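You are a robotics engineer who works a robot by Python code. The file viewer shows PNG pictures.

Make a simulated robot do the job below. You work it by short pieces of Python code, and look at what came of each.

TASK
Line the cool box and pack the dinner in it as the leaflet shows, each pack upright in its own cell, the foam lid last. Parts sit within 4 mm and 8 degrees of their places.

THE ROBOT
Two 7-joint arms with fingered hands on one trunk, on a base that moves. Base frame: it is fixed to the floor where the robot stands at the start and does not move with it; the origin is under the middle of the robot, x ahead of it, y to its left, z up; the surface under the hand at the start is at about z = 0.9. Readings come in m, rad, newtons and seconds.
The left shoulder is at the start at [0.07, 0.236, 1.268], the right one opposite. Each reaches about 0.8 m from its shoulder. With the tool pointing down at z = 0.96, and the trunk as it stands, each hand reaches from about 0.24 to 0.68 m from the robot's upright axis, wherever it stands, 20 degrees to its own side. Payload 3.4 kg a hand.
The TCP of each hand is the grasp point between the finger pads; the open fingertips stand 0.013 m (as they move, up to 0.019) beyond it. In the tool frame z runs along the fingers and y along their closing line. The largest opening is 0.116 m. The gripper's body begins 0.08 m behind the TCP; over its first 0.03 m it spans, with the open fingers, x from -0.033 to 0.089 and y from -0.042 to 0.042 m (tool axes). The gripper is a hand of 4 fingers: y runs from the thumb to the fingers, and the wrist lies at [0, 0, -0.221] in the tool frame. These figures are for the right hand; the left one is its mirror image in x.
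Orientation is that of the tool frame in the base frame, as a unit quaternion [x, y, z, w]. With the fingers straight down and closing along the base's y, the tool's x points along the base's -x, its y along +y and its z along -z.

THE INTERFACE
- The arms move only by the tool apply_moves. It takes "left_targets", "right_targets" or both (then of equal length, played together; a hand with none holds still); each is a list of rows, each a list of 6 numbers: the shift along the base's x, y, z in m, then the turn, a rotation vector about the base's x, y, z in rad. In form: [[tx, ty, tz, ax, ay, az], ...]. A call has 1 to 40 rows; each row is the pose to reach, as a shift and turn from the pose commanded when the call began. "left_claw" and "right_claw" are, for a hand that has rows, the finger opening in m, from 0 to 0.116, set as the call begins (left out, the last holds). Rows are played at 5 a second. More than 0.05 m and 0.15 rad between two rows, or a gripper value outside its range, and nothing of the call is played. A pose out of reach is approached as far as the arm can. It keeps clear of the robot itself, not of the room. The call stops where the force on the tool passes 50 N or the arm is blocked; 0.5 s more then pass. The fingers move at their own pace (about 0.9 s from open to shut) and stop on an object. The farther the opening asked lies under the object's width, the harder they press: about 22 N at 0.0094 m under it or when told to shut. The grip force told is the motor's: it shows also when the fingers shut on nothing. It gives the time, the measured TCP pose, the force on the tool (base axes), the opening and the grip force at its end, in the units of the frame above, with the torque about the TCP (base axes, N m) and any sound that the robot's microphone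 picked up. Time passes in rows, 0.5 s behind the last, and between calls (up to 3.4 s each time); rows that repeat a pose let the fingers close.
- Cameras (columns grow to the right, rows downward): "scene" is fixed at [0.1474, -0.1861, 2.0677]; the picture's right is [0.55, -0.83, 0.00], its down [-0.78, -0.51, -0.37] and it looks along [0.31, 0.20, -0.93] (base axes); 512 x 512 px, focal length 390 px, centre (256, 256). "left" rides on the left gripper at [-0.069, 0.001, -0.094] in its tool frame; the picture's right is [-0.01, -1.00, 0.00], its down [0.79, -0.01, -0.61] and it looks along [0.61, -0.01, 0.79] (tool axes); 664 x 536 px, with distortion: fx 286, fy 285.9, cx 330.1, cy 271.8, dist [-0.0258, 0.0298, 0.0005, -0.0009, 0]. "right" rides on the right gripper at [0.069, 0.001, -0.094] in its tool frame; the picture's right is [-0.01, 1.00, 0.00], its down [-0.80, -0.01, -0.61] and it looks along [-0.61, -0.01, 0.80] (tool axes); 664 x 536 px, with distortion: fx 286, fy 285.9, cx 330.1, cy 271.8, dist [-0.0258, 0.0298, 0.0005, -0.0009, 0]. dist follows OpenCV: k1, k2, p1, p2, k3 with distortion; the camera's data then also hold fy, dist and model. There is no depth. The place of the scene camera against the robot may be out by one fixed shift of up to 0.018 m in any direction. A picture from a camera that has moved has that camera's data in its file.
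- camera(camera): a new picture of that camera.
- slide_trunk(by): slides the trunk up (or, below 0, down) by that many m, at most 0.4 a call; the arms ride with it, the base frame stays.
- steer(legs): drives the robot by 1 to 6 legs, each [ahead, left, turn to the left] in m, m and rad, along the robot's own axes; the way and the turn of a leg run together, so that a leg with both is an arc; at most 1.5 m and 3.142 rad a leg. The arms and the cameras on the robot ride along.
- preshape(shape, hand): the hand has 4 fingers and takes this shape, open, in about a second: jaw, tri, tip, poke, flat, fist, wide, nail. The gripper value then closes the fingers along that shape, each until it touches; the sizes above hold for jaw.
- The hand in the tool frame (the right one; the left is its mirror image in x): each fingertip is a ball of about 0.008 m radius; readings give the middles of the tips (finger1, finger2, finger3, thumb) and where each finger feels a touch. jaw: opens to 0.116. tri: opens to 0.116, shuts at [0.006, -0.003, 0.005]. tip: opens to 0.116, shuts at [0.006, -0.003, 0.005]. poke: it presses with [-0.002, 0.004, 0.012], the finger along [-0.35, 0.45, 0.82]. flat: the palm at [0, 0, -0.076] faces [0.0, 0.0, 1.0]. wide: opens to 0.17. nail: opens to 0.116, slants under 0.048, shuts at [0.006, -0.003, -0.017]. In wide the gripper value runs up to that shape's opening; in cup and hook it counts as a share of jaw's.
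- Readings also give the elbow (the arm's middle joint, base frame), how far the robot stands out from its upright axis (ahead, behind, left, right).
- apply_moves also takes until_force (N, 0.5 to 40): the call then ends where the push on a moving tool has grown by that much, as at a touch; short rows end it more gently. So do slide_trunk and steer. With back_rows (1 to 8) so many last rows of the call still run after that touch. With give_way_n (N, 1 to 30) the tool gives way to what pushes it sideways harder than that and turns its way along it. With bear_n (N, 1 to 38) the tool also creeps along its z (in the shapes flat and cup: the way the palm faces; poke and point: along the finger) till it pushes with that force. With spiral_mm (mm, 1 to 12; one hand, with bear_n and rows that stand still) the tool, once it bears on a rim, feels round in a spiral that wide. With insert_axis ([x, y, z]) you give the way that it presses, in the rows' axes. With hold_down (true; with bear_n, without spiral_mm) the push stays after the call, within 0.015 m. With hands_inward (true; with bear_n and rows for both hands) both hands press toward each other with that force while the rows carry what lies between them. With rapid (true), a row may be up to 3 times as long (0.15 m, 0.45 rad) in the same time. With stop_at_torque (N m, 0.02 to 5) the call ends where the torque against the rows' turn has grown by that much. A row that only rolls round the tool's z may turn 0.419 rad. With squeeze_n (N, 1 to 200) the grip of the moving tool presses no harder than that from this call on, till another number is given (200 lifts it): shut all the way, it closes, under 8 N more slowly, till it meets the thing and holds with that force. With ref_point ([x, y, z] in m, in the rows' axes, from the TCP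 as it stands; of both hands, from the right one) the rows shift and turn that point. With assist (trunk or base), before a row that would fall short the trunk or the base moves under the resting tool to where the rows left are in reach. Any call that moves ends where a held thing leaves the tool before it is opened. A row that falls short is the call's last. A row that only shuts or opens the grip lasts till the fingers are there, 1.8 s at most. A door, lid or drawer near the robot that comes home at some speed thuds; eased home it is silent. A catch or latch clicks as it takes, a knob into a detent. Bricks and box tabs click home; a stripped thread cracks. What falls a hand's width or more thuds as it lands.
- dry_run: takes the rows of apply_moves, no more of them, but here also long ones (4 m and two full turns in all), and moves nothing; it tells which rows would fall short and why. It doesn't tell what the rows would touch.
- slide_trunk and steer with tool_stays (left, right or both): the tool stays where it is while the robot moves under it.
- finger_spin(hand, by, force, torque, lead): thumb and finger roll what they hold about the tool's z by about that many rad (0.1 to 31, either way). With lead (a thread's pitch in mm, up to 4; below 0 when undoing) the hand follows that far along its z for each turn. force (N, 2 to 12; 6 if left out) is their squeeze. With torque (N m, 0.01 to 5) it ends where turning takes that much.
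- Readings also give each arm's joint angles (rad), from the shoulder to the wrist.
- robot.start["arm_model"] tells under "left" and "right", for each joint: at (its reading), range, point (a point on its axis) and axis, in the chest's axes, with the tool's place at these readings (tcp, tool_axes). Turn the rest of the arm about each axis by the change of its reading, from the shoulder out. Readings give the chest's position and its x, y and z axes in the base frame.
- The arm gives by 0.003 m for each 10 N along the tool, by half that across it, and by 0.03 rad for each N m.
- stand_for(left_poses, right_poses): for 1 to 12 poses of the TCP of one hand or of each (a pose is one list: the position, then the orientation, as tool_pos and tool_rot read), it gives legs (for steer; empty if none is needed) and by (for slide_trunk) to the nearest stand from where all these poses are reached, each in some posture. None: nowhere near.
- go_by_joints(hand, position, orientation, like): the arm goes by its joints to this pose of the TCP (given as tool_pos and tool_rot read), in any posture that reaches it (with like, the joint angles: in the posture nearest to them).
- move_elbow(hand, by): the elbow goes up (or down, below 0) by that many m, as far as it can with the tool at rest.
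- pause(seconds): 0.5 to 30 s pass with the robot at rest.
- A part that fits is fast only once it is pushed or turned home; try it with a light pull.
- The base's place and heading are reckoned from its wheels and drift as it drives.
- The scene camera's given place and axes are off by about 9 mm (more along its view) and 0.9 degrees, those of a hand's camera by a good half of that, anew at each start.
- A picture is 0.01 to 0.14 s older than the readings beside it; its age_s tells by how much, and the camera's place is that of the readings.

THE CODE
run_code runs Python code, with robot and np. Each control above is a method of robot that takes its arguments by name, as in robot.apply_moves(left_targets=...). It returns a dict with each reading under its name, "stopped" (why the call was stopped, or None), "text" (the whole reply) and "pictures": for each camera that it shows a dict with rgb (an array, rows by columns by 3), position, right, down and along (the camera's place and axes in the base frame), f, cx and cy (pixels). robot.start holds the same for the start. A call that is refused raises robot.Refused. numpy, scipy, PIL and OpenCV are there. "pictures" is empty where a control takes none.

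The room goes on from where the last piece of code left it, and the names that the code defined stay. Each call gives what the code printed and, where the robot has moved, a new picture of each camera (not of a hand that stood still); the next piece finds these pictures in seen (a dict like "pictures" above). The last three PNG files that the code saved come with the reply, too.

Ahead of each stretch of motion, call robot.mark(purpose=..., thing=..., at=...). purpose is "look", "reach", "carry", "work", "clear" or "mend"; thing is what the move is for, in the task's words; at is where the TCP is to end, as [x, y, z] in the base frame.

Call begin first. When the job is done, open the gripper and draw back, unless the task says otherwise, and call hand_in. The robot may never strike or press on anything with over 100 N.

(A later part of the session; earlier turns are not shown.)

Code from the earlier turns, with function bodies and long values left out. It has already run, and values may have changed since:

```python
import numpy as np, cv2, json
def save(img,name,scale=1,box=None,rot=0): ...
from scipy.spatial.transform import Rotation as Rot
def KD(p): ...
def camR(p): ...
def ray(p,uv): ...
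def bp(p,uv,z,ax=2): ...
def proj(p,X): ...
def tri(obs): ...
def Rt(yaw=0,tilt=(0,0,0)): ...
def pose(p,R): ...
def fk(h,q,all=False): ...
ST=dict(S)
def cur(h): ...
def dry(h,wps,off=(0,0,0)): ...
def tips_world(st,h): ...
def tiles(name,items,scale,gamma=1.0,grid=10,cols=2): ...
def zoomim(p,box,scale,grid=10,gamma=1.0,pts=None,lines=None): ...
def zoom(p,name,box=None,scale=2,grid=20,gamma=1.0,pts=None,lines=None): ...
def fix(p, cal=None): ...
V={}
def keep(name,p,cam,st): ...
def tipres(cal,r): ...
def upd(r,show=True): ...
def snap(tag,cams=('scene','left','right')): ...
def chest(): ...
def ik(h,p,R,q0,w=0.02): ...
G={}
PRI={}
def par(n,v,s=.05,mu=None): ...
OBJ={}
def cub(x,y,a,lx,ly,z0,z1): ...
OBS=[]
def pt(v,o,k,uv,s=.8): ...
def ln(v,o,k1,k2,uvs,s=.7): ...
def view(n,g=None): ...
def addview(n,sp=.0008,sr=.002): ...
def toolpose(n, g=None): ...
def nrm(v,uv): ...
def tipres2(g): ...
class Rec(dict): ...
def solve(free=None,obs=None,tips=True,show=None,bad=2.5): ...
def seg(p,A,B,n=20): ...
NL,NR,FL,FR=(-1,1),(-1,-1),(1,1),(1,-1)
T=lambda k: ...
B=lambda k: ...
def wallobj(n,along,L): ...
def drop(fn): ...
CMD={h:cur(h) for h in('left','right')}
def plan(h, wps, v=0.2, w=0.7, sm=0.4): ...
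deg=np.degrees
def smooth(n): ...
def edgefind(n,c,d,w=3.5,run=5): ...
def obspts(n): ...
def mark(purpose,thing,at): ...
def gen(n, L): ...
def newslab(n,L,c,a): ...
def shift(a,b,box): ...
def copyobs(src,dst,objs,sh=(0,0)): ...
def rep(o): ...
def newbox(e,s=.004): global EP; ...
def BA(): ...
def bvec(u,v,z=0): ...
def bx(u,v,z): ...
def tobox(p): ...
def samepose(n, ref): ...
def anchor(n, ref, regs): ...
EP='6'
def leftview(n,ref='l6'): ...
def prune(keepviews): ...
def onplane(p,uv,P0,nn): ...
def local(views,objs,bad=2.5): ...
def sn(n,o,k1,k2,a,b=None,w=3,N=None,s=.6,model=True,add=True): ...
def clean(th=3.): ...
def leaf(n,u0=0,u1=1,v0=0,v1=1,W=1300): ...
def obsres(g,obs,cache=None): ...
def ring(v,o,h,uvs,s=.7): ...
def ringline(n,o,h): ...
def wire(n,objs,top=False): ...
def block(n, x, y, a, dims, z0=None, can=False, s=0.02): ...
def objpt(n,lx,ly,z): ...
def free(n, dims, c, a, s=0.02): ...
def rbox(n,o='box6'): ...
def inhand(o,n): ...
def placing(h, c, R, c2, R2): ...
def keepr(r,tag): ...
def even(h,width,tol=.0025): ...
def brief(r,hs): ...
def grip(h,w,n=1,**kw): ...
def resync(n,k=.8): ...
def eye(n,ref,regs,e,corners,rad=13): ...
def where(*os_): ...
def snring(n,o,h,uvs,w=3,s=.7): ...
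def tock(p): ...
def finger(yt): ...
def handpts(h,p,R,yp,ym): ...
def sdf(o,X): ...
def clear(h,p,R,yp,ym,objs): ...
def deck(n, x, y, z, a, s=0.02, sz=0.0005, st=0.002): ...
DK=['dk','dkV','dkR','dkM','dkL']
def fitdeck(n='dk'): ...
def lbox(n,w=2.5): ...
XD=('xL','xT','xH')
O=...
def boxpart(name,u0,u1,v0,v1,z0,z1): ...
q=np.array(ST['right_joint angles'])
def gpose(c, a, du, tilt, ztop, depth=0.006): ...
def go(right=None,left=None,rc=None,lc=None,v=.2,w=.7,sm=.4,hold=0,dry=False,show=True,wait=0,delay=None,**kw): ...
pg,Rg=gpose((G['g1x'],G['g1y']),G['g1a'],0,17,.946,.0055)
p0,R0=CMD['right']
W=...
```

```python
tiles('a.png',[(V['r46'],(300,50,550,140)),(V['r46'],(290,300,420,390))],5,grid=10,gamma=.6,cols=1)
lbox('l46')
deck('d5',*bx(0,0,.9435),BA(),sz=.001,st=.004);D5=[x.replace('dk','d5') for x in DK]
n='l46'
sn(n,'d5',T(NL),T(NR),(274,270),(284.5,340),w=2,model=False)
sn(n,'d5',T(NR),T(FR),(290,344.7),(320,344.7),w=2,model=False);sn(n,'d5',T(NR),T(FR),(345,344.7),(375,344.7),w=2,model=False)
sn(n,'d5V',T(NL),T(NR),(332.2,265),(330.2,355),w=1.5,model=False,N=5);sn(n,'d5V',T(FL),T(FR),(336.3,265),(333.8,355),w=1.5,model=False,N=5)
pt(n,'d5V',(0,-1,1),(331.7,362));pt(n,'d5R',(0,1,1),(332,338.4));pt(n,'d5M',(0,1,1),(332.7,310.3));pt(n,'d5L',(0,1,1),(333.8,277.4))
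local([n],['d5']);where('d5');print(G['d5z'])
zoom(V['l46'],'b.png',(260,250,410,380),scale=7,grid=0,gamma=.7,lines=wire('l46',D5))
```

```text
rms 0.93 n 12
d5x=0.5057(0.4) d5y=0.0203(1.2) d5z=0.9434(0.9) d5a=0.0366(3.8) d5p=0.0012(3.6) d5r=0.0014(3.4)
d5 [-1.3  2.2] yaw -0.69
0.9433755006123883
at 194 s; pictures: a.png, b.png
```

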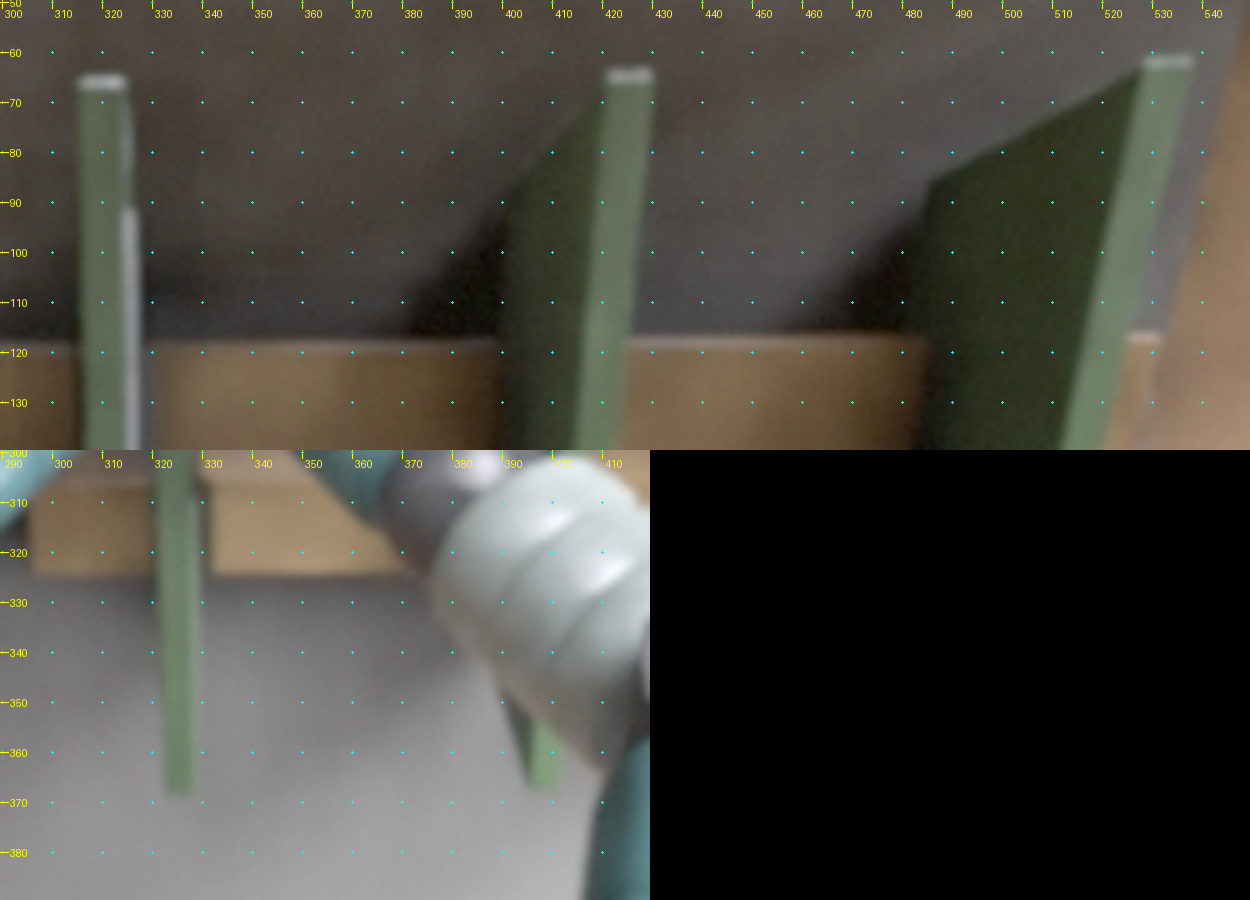

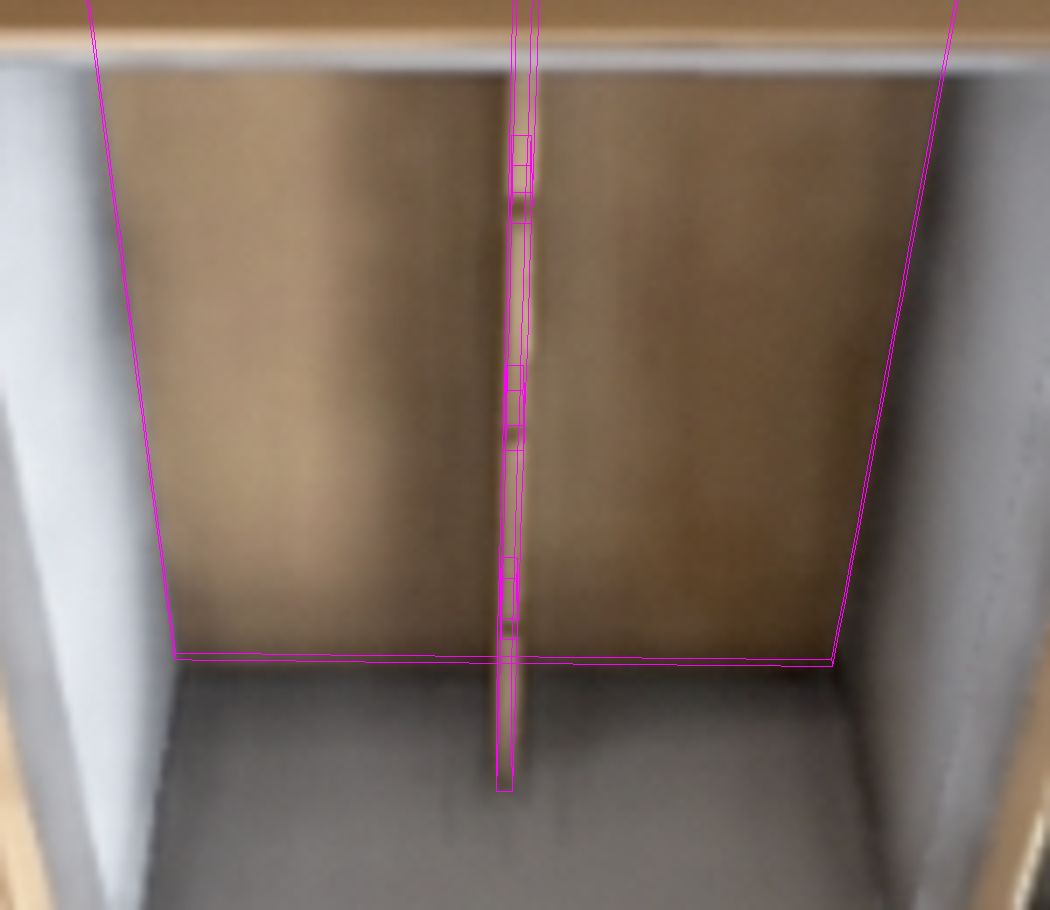

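```python
for i,k,u,v in((1,T(FL),315.3,66.5),(1,T(FR),324.5,66.5),(2,T(FL),420.7,65.5),(2,T(FR),430,65.3),(3,T(FL),528.3,62.7),(3,T(FR),538,62.3),(3,B(FL),485.5,86.5),(1,T(NL),322.7,368.3),(1,T(NR),328,368.3),(2,T(NL),395.8,367.7),(2,T(NR),401,367.7)):
    pt('r46',f'g{i}',k,(u,v),.6)
vs=set(O)|{'r46'}
solve(free=lambda k:k[:-1] in('g1','g2','g3') or k in XD or any(k.startswith(v+'_') for v in vs),obs=[o for o in OBS if o[0] in vs],tips=False)
tp,TR=toolpose('r46');print(tp,CMD['right'][0])
resync('r46',.7)
pg,Rg=gpose((G['g1x'],G['g1y']+.0005),G['g1a'],0,17,G['g1z']+G['xH']/2,.0055);print(pg)
go(right=[(pg+[0,0,.018],Rg,.05),(pg,Rg,.05)],sm=.2)
snap('47',('right',));addview('r47')
zoom(V['r47'],'a.png',(150,0,550,430),scale=2.4,grid=0,gamma=.7,lines=wire('r47',['g1','g2','g3'],top=True))
```

```text
rms 0.74 n 63
  bad ('r14', 'box6', (-1, 1, 1), (-1, -1, 1)) [2.  0.7]
xL=0.1576(0.4) xT=0.0040(0.1) xH=0.0344(0.5) g1x=0.7119(0.3) g1y=-0.4274(0.2) g1z=0.9289(0.4) g1a=0.0188(1.6) g1p=-0.0008(2.3) g1r=-0.0107(8.2) g2x=0.7127(0.3) g2y=-0.4722(0.3) g2z=0.9289(0.4) g2a=0.0197(1.7) g2p=-0.0010(2.5) g2r=-0.0011(16.4) g3x=0.7132(0.4) g3y=-0.5163(0.8) g3z=0.9299(1.1) g3a=0.0133(3.9) g3p=0.0008(2.7) g3r=-0.0034(12.6)
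[ 0.7123 -0.4285  0.9729] [ 0.7108 -0.4275  0.9738]
resync right [ 1.6 -1.  -0.9] [ 0.11  0.43 -0.3 ]
[ 0.7108 -0.4269  0.9388]
t=195.8 stopped=None
 r pos [ 0.7085 -0.4259  0.9387] ypr [-179.2   17.1    0.1] F [0.0, -0.2, 0.1] open 0.0127 grip 0.1 touch None
  r meas-cmd mm [-2.3  1.  -0.1] deg [-0.12 -0.14 -0.28]
at 196 s; pictures: scene, right, a.png
```

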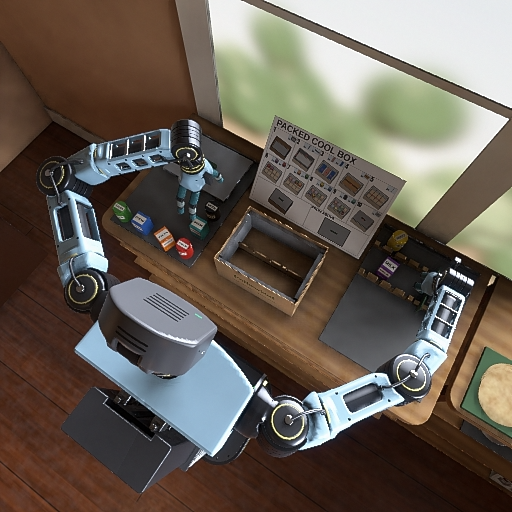

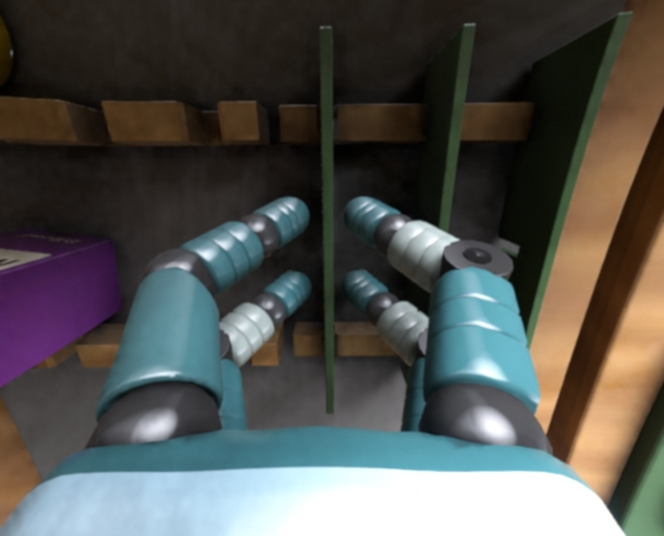

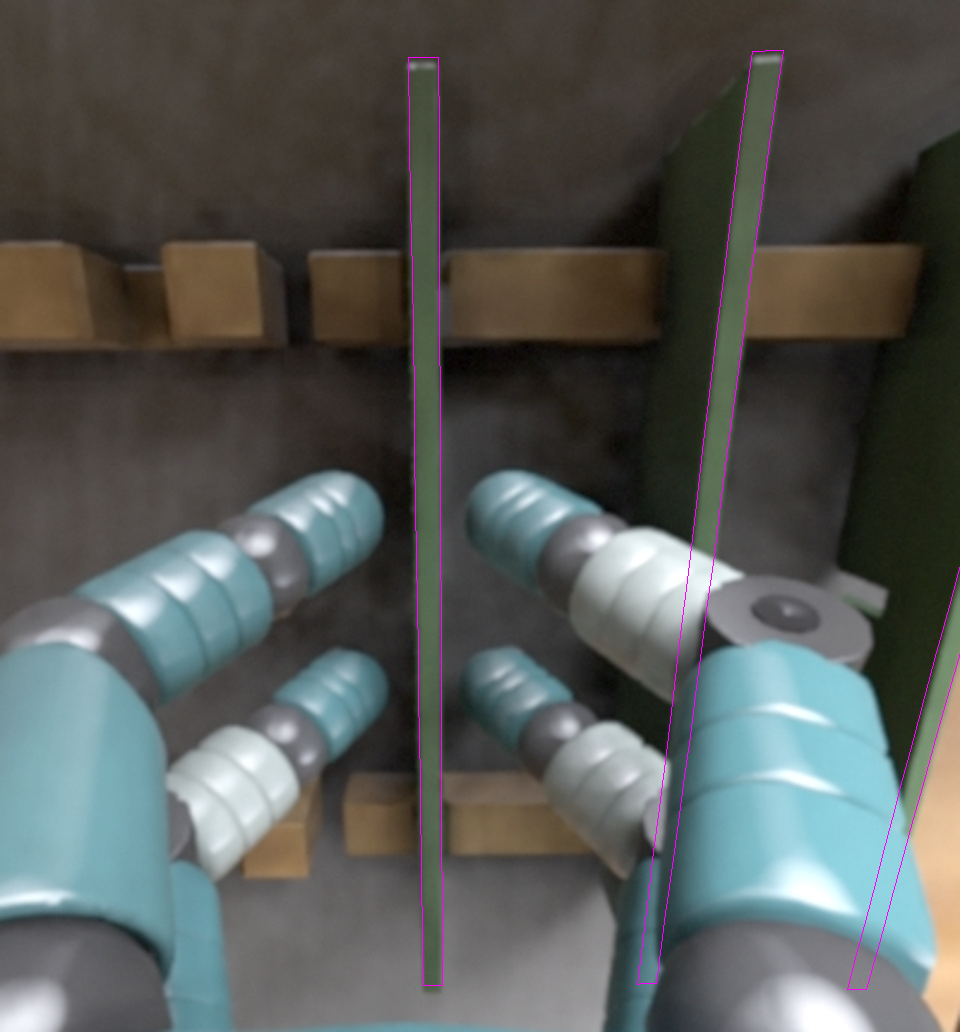

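```python
grip('right',0.0,squeeze_n=15)
ok=even('right',.004)
snap('48',('right',));addview('r48')
tiles('a.png',[(V['r48'],(290,5,370,125)),(V['r48'],(290,320,370,440)),(V['r48'],(290,185,370,305))],6,grid=10,gamma=.6,cols=3)
```

```text
t=196.9 stopped=None
 r pos [ 0.7104 -0.4265  0.939 ] ypr [-179.1   17.1    0.1] F [-0.25, -0.43, 0.42] open 0.0000 grip 15.0 touch [[0.0185, 0.0026, 0.005], [-0.0185, 0.0019, 0.0044], [-0.0195, -0.0018, 0.004], [0.0187, -0.0008, 0.0052]]
even grip: True
at 197 s; pictures: scene, right, a.png
```

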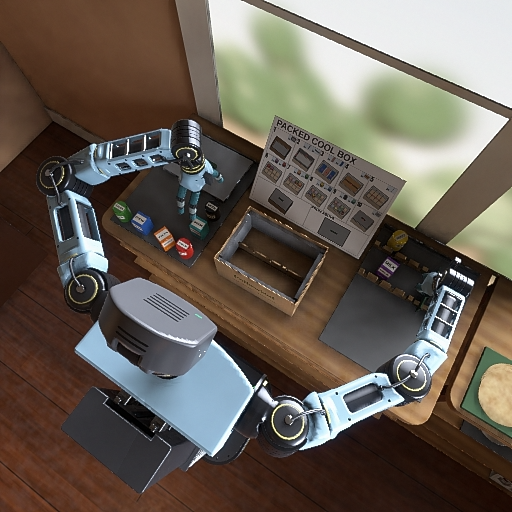

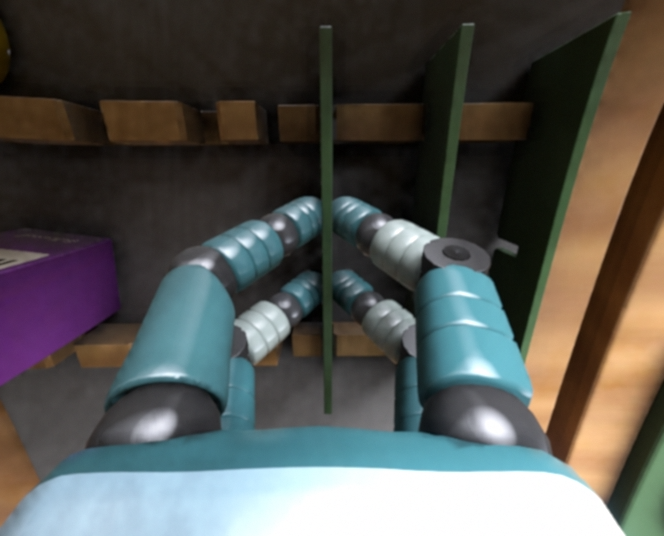

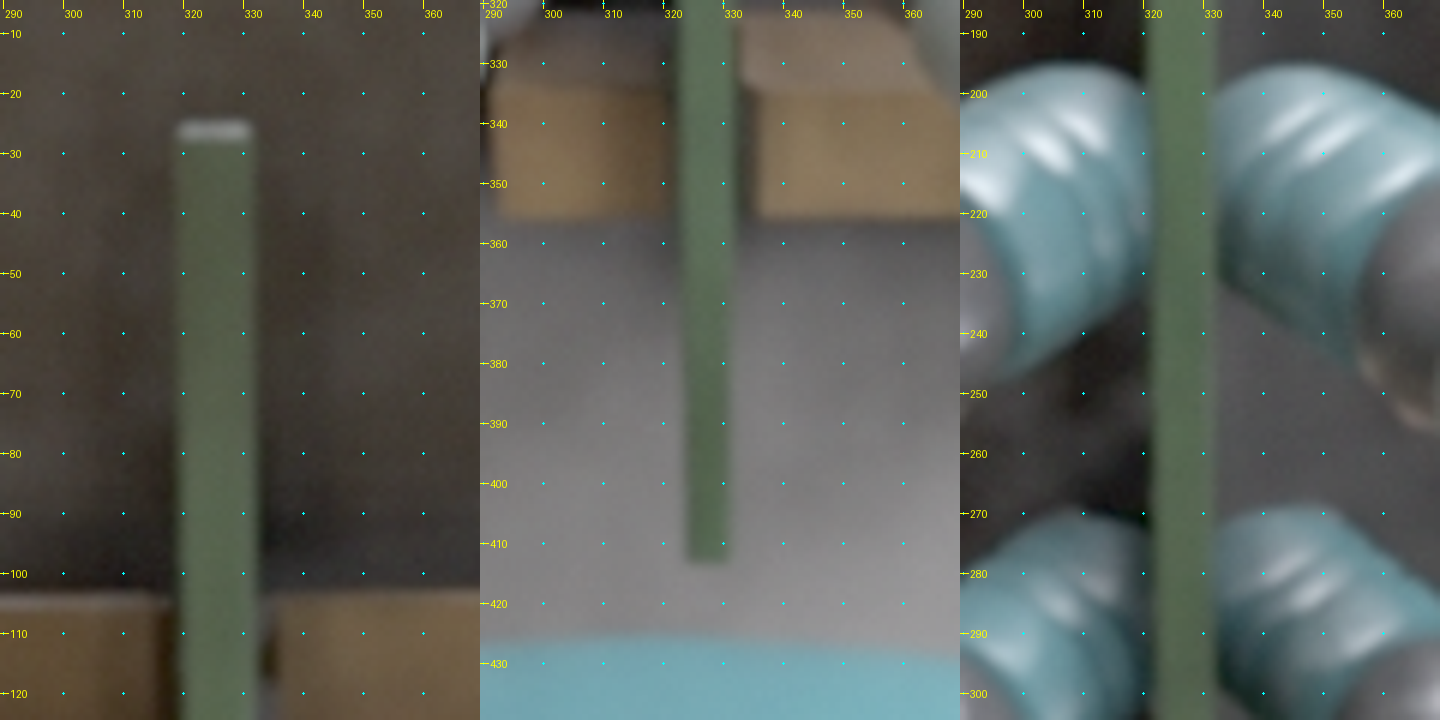

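```python
n='r48'
free('g1h',XD,[G['g1'+k] for k in 'xyz'],G['g1a'],.0007);PRI['g1hp']=(0,.003);PRI['g1hr']=(0,.02);PRI['g1hy']=(G['g1y'],.002)
for k,u,v in((T(FL),318.5,26.5),(T(FR),332,26.5),(T(NL),323.7,413.2),(T(NR),331.2,413.2)): pt(n,'g1h',k,(u,v),.6)
for i,k,u,v in((2,T(FL),463,24.5),(2,T(FR),475.5,24)): pt(n,f'g{i}',k,(u,v),1.2)
local([n],['g1h']);c,R=inhand('g1h',n);resync(n,.8)
Rdk=Rot.from_euler('z',G['d5a'])
cs=objpt('d5',.0005,-G['gP']-.001,.982+.007+.018)
ph,Rh=placing('right',c,Rot.from_euler('z',G['g1ha']),cs,Rdk);print(ph)
p0,R0=CMD['right']
W=[(p0+[0,0,.03],R0,.08),(p0+[-.04,.05,.12],R0),(np.array([.54,-.15,1.10]),Rh),(ph+[0,-.005,.075],Rh),(ph+[0,0,.04],Rh,.12),(ph,Rh,.06)]
go(right=W,dry=True)
mark('carry','first cross divider',ph-[0,0,.043])
go(right=W)
even('right',.004)
snap('49');addview('r49')
zoom(V['r49'],'a.png',(130,0,530,440),scale=2.4,grid=20,gamma=.7)
zoom(V['l49'],'b.png',(250,270,420,410),scale=6.5,grid=10,gamma=.7)
```

```text
rms 0.34 n 12
g1hx=0.7118(0.3) g1hy=-0.4268(0.5) g1hz=0.9292(0.5) g1ha=0.0136(2.5) g1hp=0.0002(3.0) g1hr=-0.0010(19.3)
tool [ 0.711  -0.426   0.9387] cmd [ 0.7108 -0.4269  0.9388] in hand [-2.1  0.8  9.3] obj in box [ 182.8 -454.3  929.2] ypr [-2.    0.01 -0.06]
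resync right [ 0.3  1.  -0.1] [ 0.14 -0.12 -0.21]
[ 0.5076 -0.0378  1.0165]
21 ['every row is in reach']
t=202.3 stopped=None
 r pos [ 0.5047 -0.0371  1.0172] ypr [-177.5   17.     0.4] F [0.7, 0.2, -1.1] open 0.0000 grip 15.3 touch [[0.0193, 0.0034, 0.0047], [-0.0177, 0.0019, 0.0046], [-0.0185, -0.0019, 0.0041], [0.0182, -0.0005, 0.0049]]
  r meas-cmd mm [-2.9  0.7  0.7] deg [-0.44  0.04  0.11]
even grip: True
at 202 s; pictures: scene, right, a.png, b.png
```

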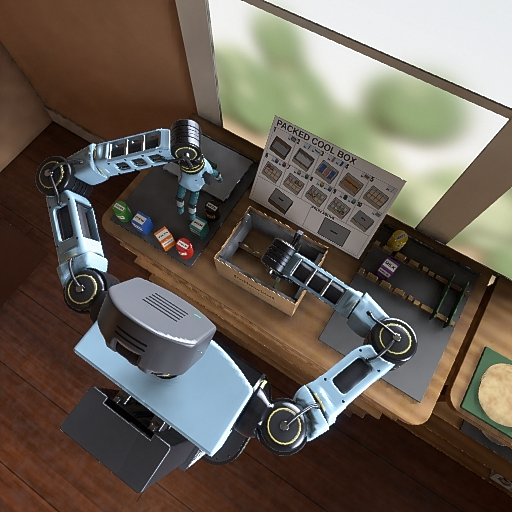

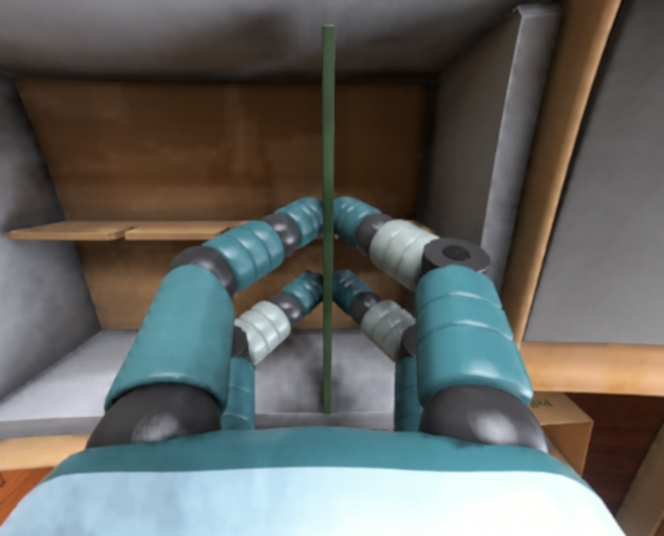

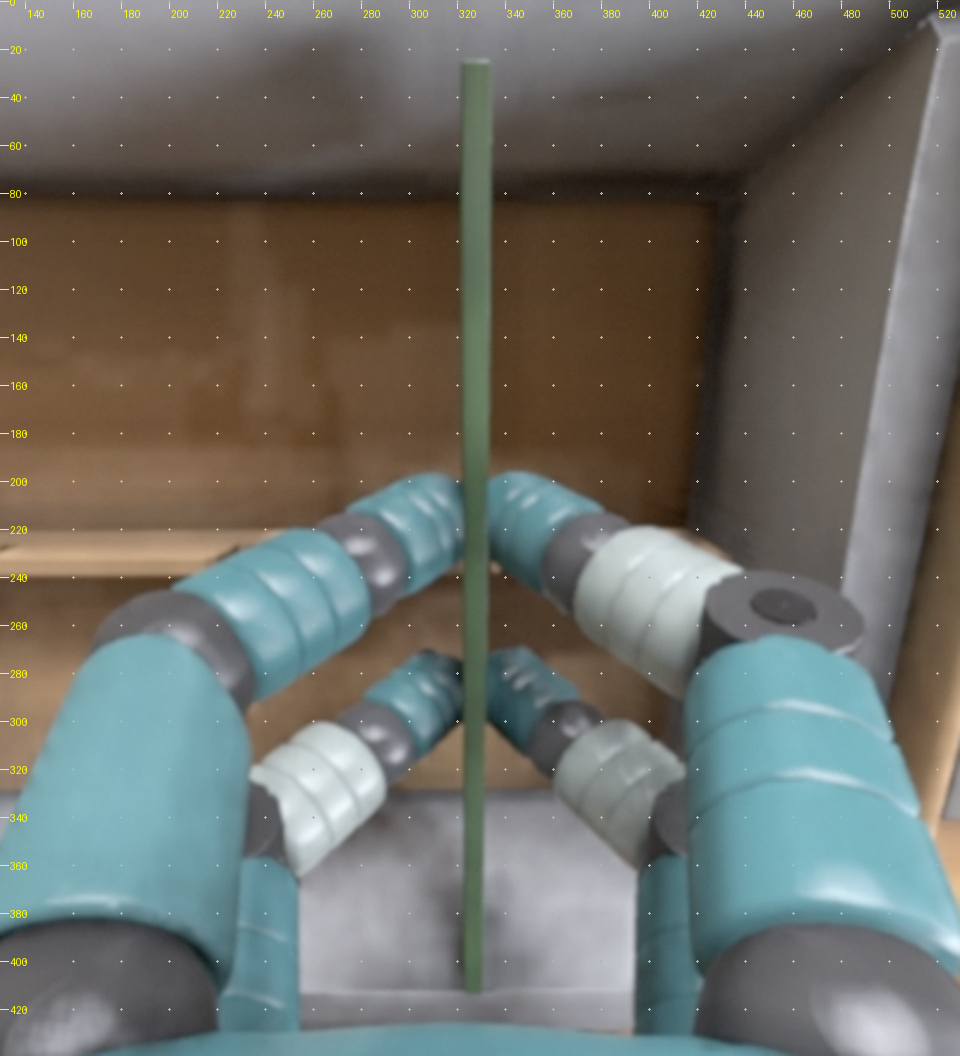

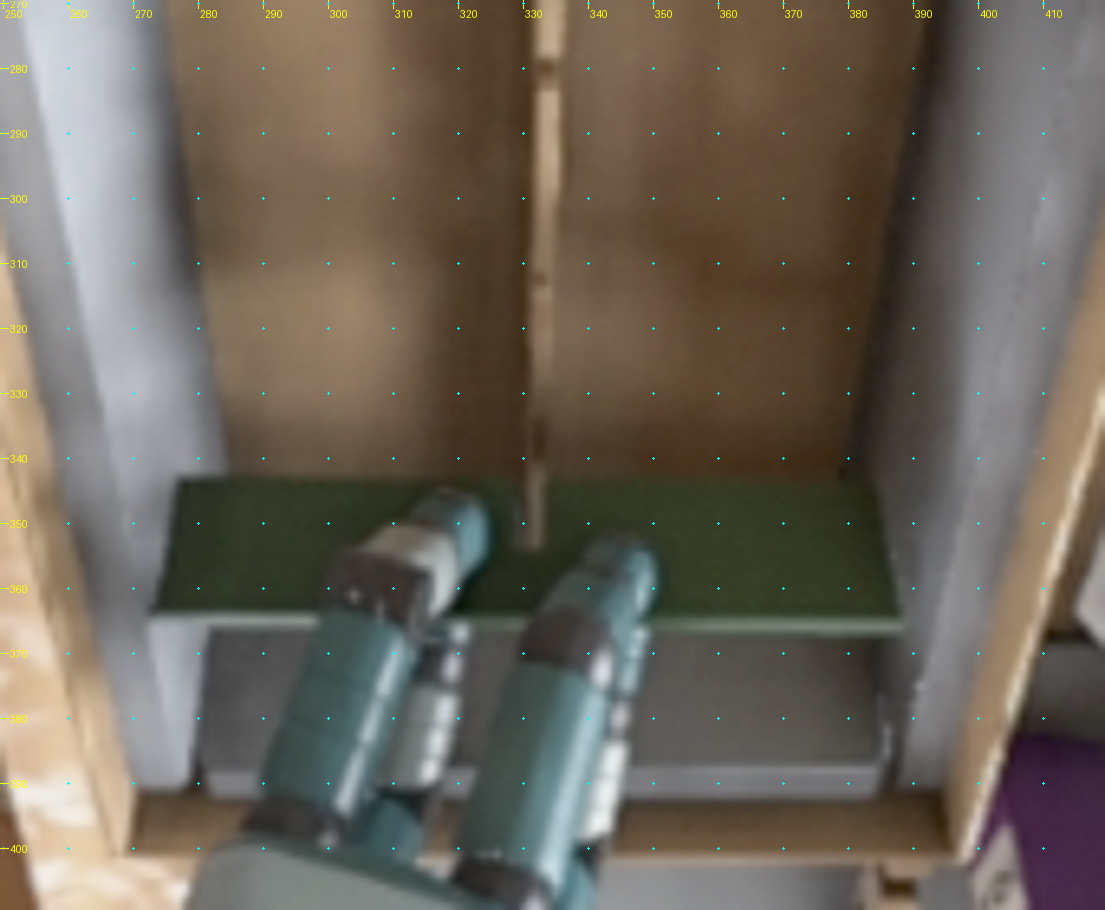

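```python
tiles('a.png',[(V['r49'],(0,205,260,255)),(V['r49'],(280,205,540,255))],6,grid=10,gamma=.7,cols=1)
zoom(V['r49'],'b.png',scale=1.8,grid=20,gamma=.6,lines=wire('r49',D5)+wire('r49',['box30'],top=True))
```

```text
at 202 s; pictures: a.png, b.png
```

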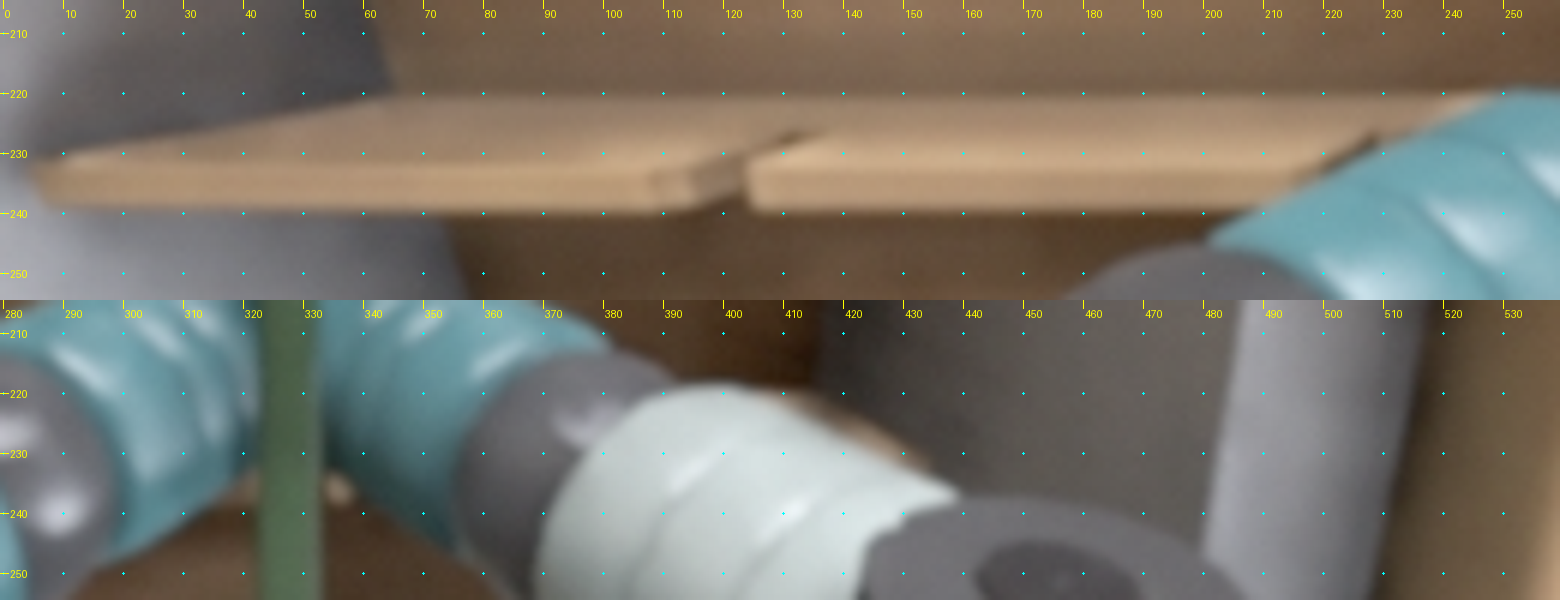

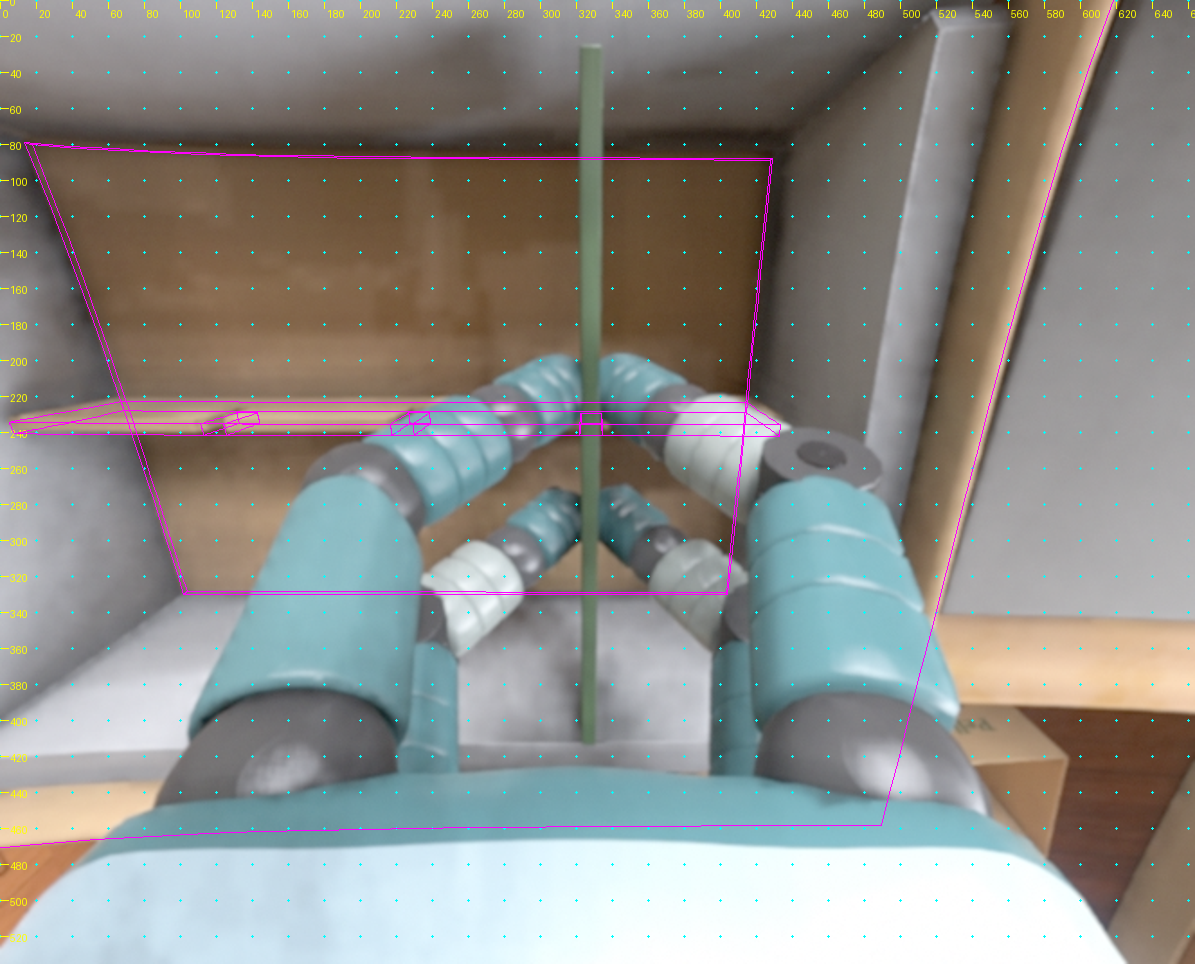

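```python
def lbox(n,w=2.5):
    addview(n)
    for k1,k2,a,b in((T(NL),T(FL),(240,254),(435,255)),(T(NR),T(FR),(390,401.5),(396,401.5)),(T(NL),T(NR),(231,265),(243,315)),(T(FL),T(FR),(440.5,265),(403,388)),(B(NL),B(FL),(265,195.5),(400,196)),(B(NL),T(NL),(253,205),(233,247)),(B(FL),T(FL),(416,205),(438,248))):
        sn(n,'box'+EP,k1,k2,a,b,w=w,model=False)
lbox('l49')
free('g1i',XD,cs,G['d5a']);PRI['g1ip']=(0,.03);PRI['g1ir']=(0,.05)
n='r49'
pt(n,'d5V',T(FL),(5,231.3));pt(n,'d5V',T(NL),(7,238.7));pt(n,'d5L',T(NL),(108.5,239.7));pt(n,'d5L',T(NR),(125,239.5));pt(n,'d5L',T(FR),(123.5,232));pt(n,'d5M',T(FL),(215.5,232.3),1)
pt(n,'d5R',(0,-1,1),(334,236),.8);pt(n,'d5V',T(FR),(434.5,231.8),1.2)
sn(n,'d5V',T(NL),T(NR),(130,239.5),(205,239.5),w=2,model=False)
sn(n,'d5',T(FL),T(FR),(40,79),(310,83.5),w=3,model=False);sn(n,'d5',T(FL),T(FR),(345,83.5),(420,83.5),w=3,model=False)
sn(n,'d5',T(NL),T(NR),(297,329),(318,329),w=3,model=False);sn(n,'d5',T(NL),T(NR),(338,329),(358,329),w=3,model=False)
sn(n,'d5',T(FL),T(NL),(22,90),(62,210),w=3,model=False);sn(n,'d5',T(FL),T(NL),(76,252),(97,320),w=3,model=False);sn(n,'d5',T(FR),T(NR),(427,95),(417,205),w=3,model=False)
sn(n,'box'+EP,T(FR),T(NR),(619,8),(523,330),w=4,model=False);sn(n,'box'+EP,T(NL),T(NR),(8,470),(50,467),w=4,model=False)
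for k,u,v in((T(FL),321.3,25.3),(T(FR),334.5,25.3),(T(NL),323.3,413),(T(NR),330.5,413)): pt(n,'g1i',k,(u,v),.6)
n='l49'
pt(n,'g1i',B(NL),(276.7,343.2),.5);pt(n,'g1i',B(FL),(384.2,343.3),.6);pt(n,'g1i',T(NL),(273,363.5),.5);pt(n,'g1i',T(FL),(388,364.8),.5);pt(n,'g1i',T(FR),(388,367),.6)
sn(n,'d5V',T(NL),T(NR),(332.2,265),(330.5,335),w=1.5,model=False,N=5);sn(n,'d5V',T(FL),T(FR),(336.3,265),(334,335),w=1.5,model=False,N=5)
pt(n,'d5M',(0,1,1),(332.7,311));pt(n,'d5L',(0,1,1),(333.6,278))
local(['l46','l49','r49'],['d5','g1i']);c,R=inhand('g1i','r49');where('d5')
def indeck(p,n='d5'):
    R=Rot.from_euler('z',G[n+'a']);return R.inv().apply(np.array(p)-[G[n+'x'],G[n+'y'],G[n+'z']+G['eT']+G['gH']])
def xrep(o):
    f=OBJ[o](G);print('bottom middle in deck',np.round(indeck(f((0,0,0)))*1000,1),'top middle',np.round(indeck(f((0,0,1)))*1000,1),'yaw',round(deg(G[o+'a']-G['d5a']),2),'pitch',G['gP'])
xrep('g1i')
zoom(V['l49'],'b.png',(250,270,420,410),scale=6.5,grid=0,gamma=.7,lines=wire('l49',['g1i','d5V']))
```

```text
rms 0.9 n 30
  bad ('r49', 'd5L', (-1, 1, 1), None) [ 3.7 -0.7]
d5x=0.5058(0.2) d5y=0.0203(0.3) d5z=0.9428(0.3) d5a=0.0370(1.8) d5p=0.0018(2.5) d5r=0.0010(2.1) g1ix=0.5064(0.3) g1iy=-0.0375(0.5) g1iz=1.0078(0.4) g1ia=0.0330(2.2) g1ip=0.0008(5.1) g1ir=0.0024(26.0)
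tool [ 0.5056 -0.0364  1.0169] cmd [ 0.5076 -0.0378  1.0165] in hand [-1.9  1.1  8.9] obj in box [  -3.4  -55.5 1007.8] ypr [-0.9   0.05  0.14]
d5 [-1.2  2.2] yaw -0.67
bottom middle in deck [ -1.6 -57.7   9.6] top middle [ -1.5 -57.8  44. ] yaw -0.23 pitch 0.05773501769786816
at 202 s; pictures: b.png
```

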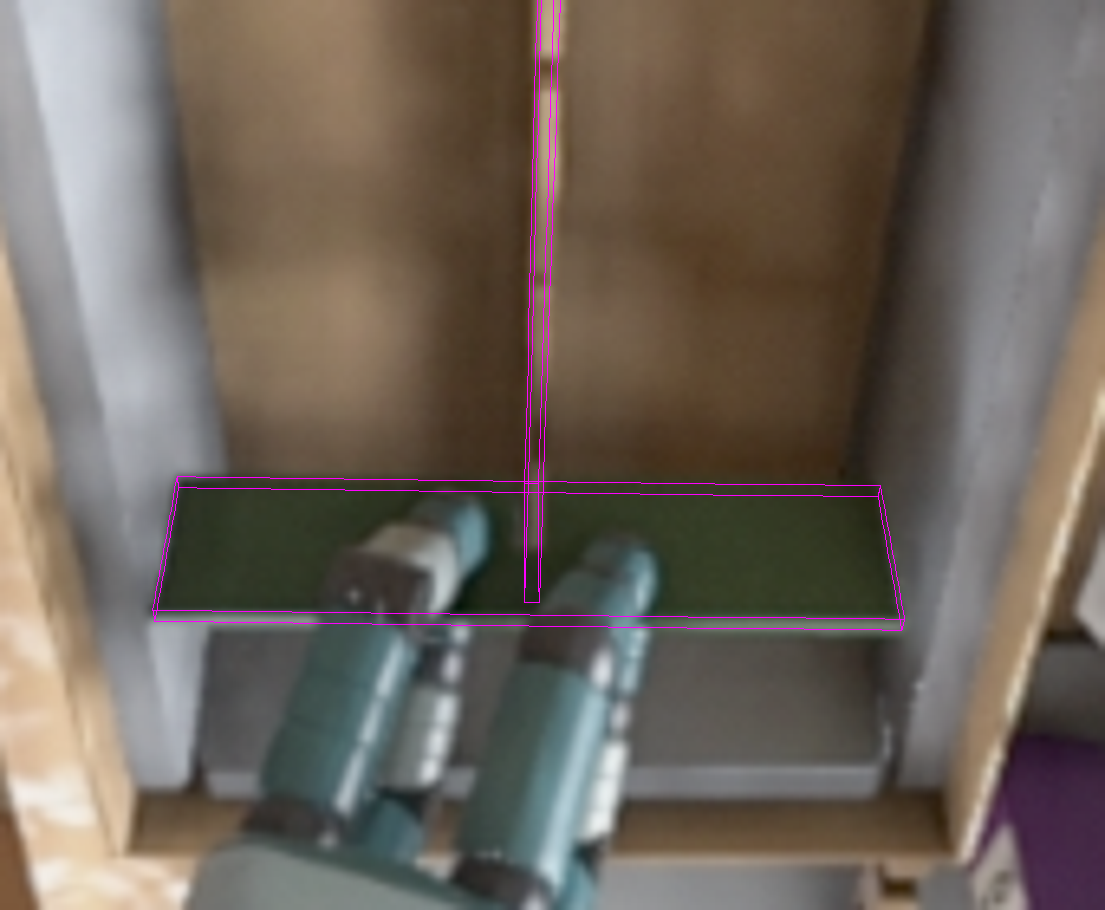

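```python
p0,R0=CMD['right'];Rdk=Rot.from_euler('z',G['d5a'])
d=Rdk.apply([.0015,0,0]);Rn=Rot.from_euler('z',.3,degrees=True)*R0
W=[(p0+d-[0,0,.006],Rn,.02),(p0+d-[0,0,.034],Rn,.025),(p0+d+Rdk.apply([.0005,-.003,-.045]),Rn,.02),(p0+d+Rdk.apply([.0005,-.003,-.049]),Rn,.015)]
r=go(right=W,sm=.2,until_force=3)
print('went down',(p0[2]-cur('right')[0][2])*1000)
snap('50');addview('r50')
zoom(V['r50'],'a.png',scale=1.8,grid=20,gamma=.6)
zoom(V['l50'],'b.png',(250,270,420,410),scale=6.5,grid=10,gamma=.7)
```

```text
t=205.4 stopped=stopped in row 13 (right hand): the force on the tool changed by as much as was asked; the commanded pose now lies on the row's line, as far along as the tool got
 r pos [ 0.5087 -0.0418  0.9738] ypr [-177.5   17.     0.4] F [-0.1, 1.2, 0.2] open 0.0000 grip 15.2 touch [[0.0195, 0.0028, 0.0047], [-0.0178, 0.0025, 0.005], [-0.0185, -0.0017, 0.0038], [0.0192, -0.0012, 0.0039]]
  r meas-cmd mm [-0.9 -1.7  0.3] deg [-0.44  0.04 -0.19]
went down 42.70700946230988
at 205 s; pictures: scene, right, a.png, b.png
```

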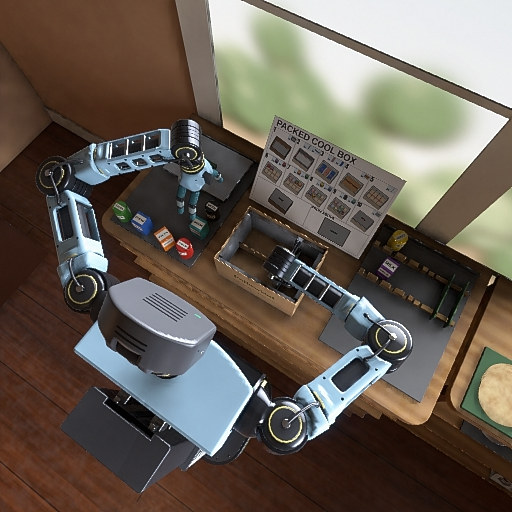

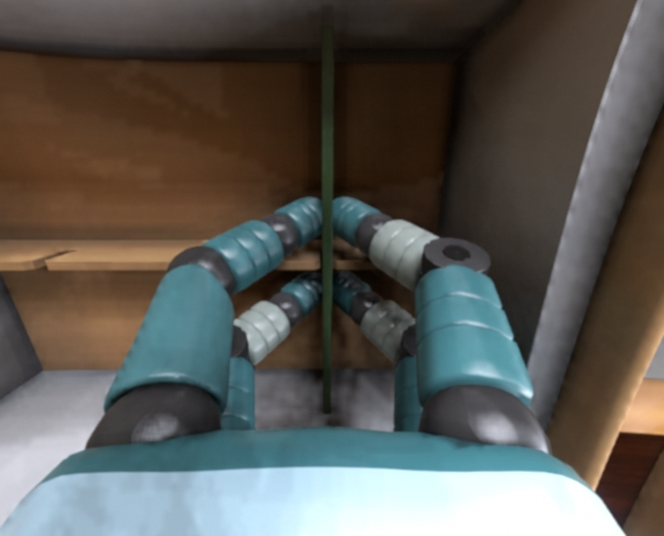

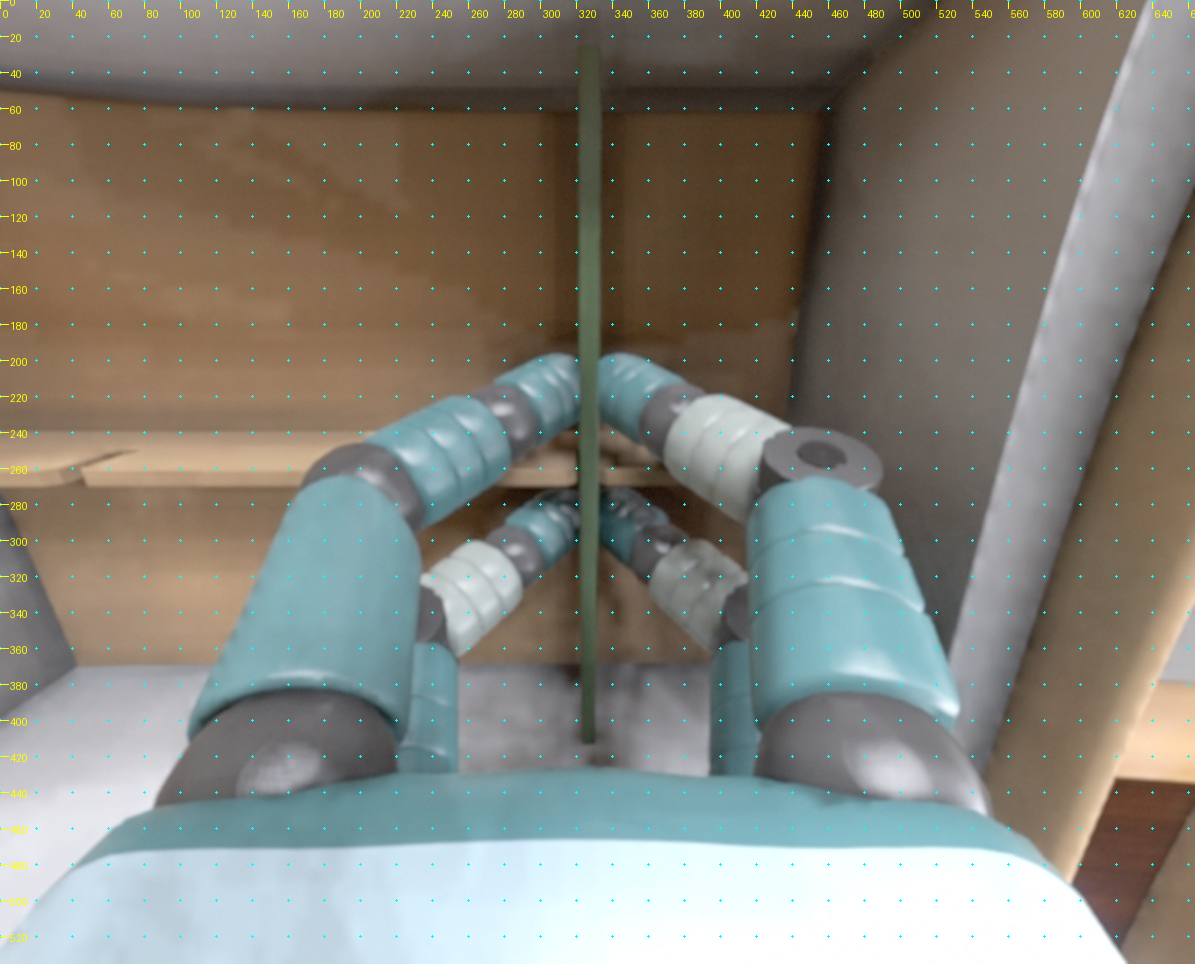

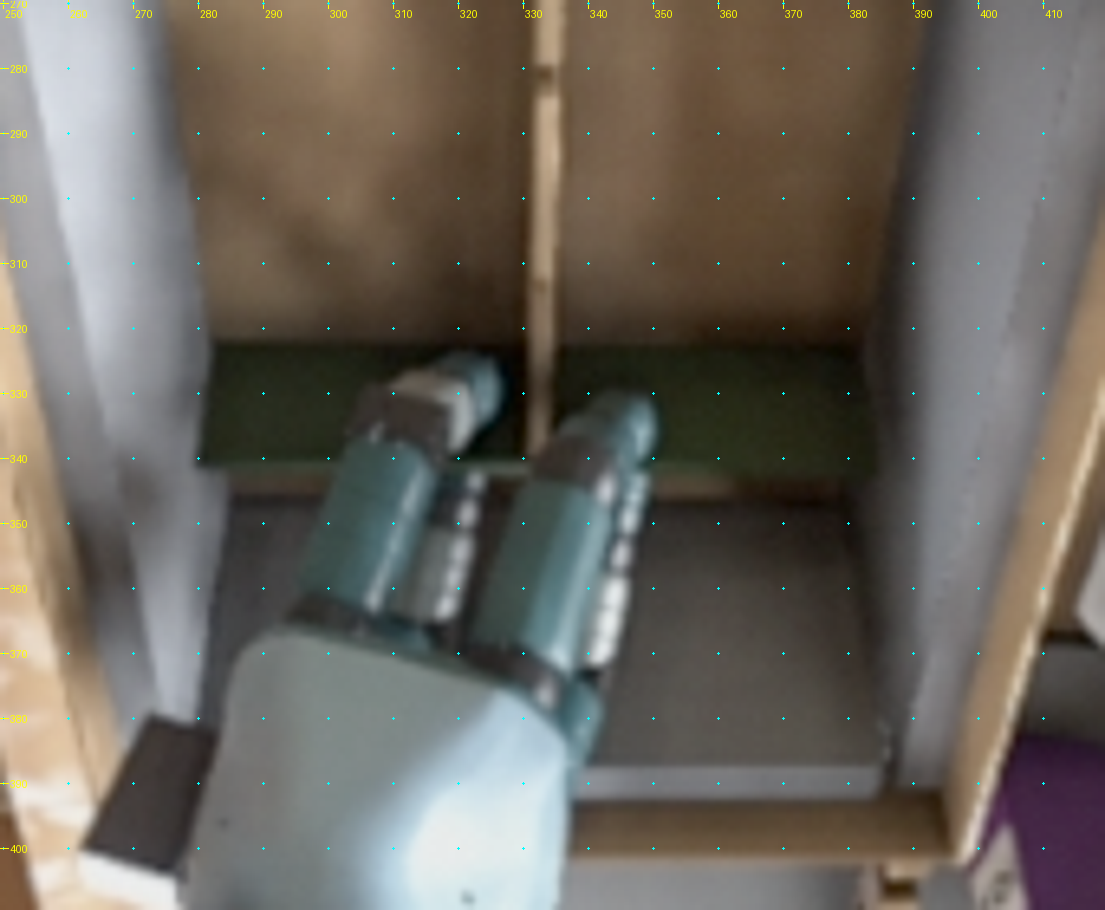

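```python
lbox('l50');local(['l50'],[])
def tooltri(items):
    A=np.zeros((3,3));b=np.zeros(3);rs=[]
    for nv,nt,uv in items:
        p=view(nv);tp,TR=toolpose(nt);d=TR.T@ray(p,uv);o=TR.T@(np.array(p['position'])-tp);M=np.eye(3)-np.outer(d,d);A+=M;b+=M@o;rs.append((M,o))
    X=np.linalg.solve(A,b);return np.round(X,4),[round(np.linalg.norm(M@(X-o))*1000,1) for M,o in rs]
print(tooltri([('l44','r44',(343,342)),('l50','r50',(272.5,379.5))]),tooltri([('l44','r44',(343,367)),('l50','r50',(262,400))]))
pts=[]
for nv,nt in(('l44','r44'),('l50','r50')):
    tp,TR=toolpose(nt);f=cub(0,0,0,.066,.084,-.08,-.123)
    g=lambda k:tp+TR@f(k)
    pts.append((V[nv],(220,270,430,536),None,wire(nv,[g])))
tiles('a.png',pts,3.5,grid=10,gamma=.7)
```

```text
rms 0.82 n 6

(array([-0.0519, -0.0064, -0.0949]), [np.float64(0.5), np.float64(0.5)]) (array([-0.0521, -0.0054, -0.1234]), [np.float64(0.2), np.float64(0.2)])
at 205 s; pictures: a.png
```

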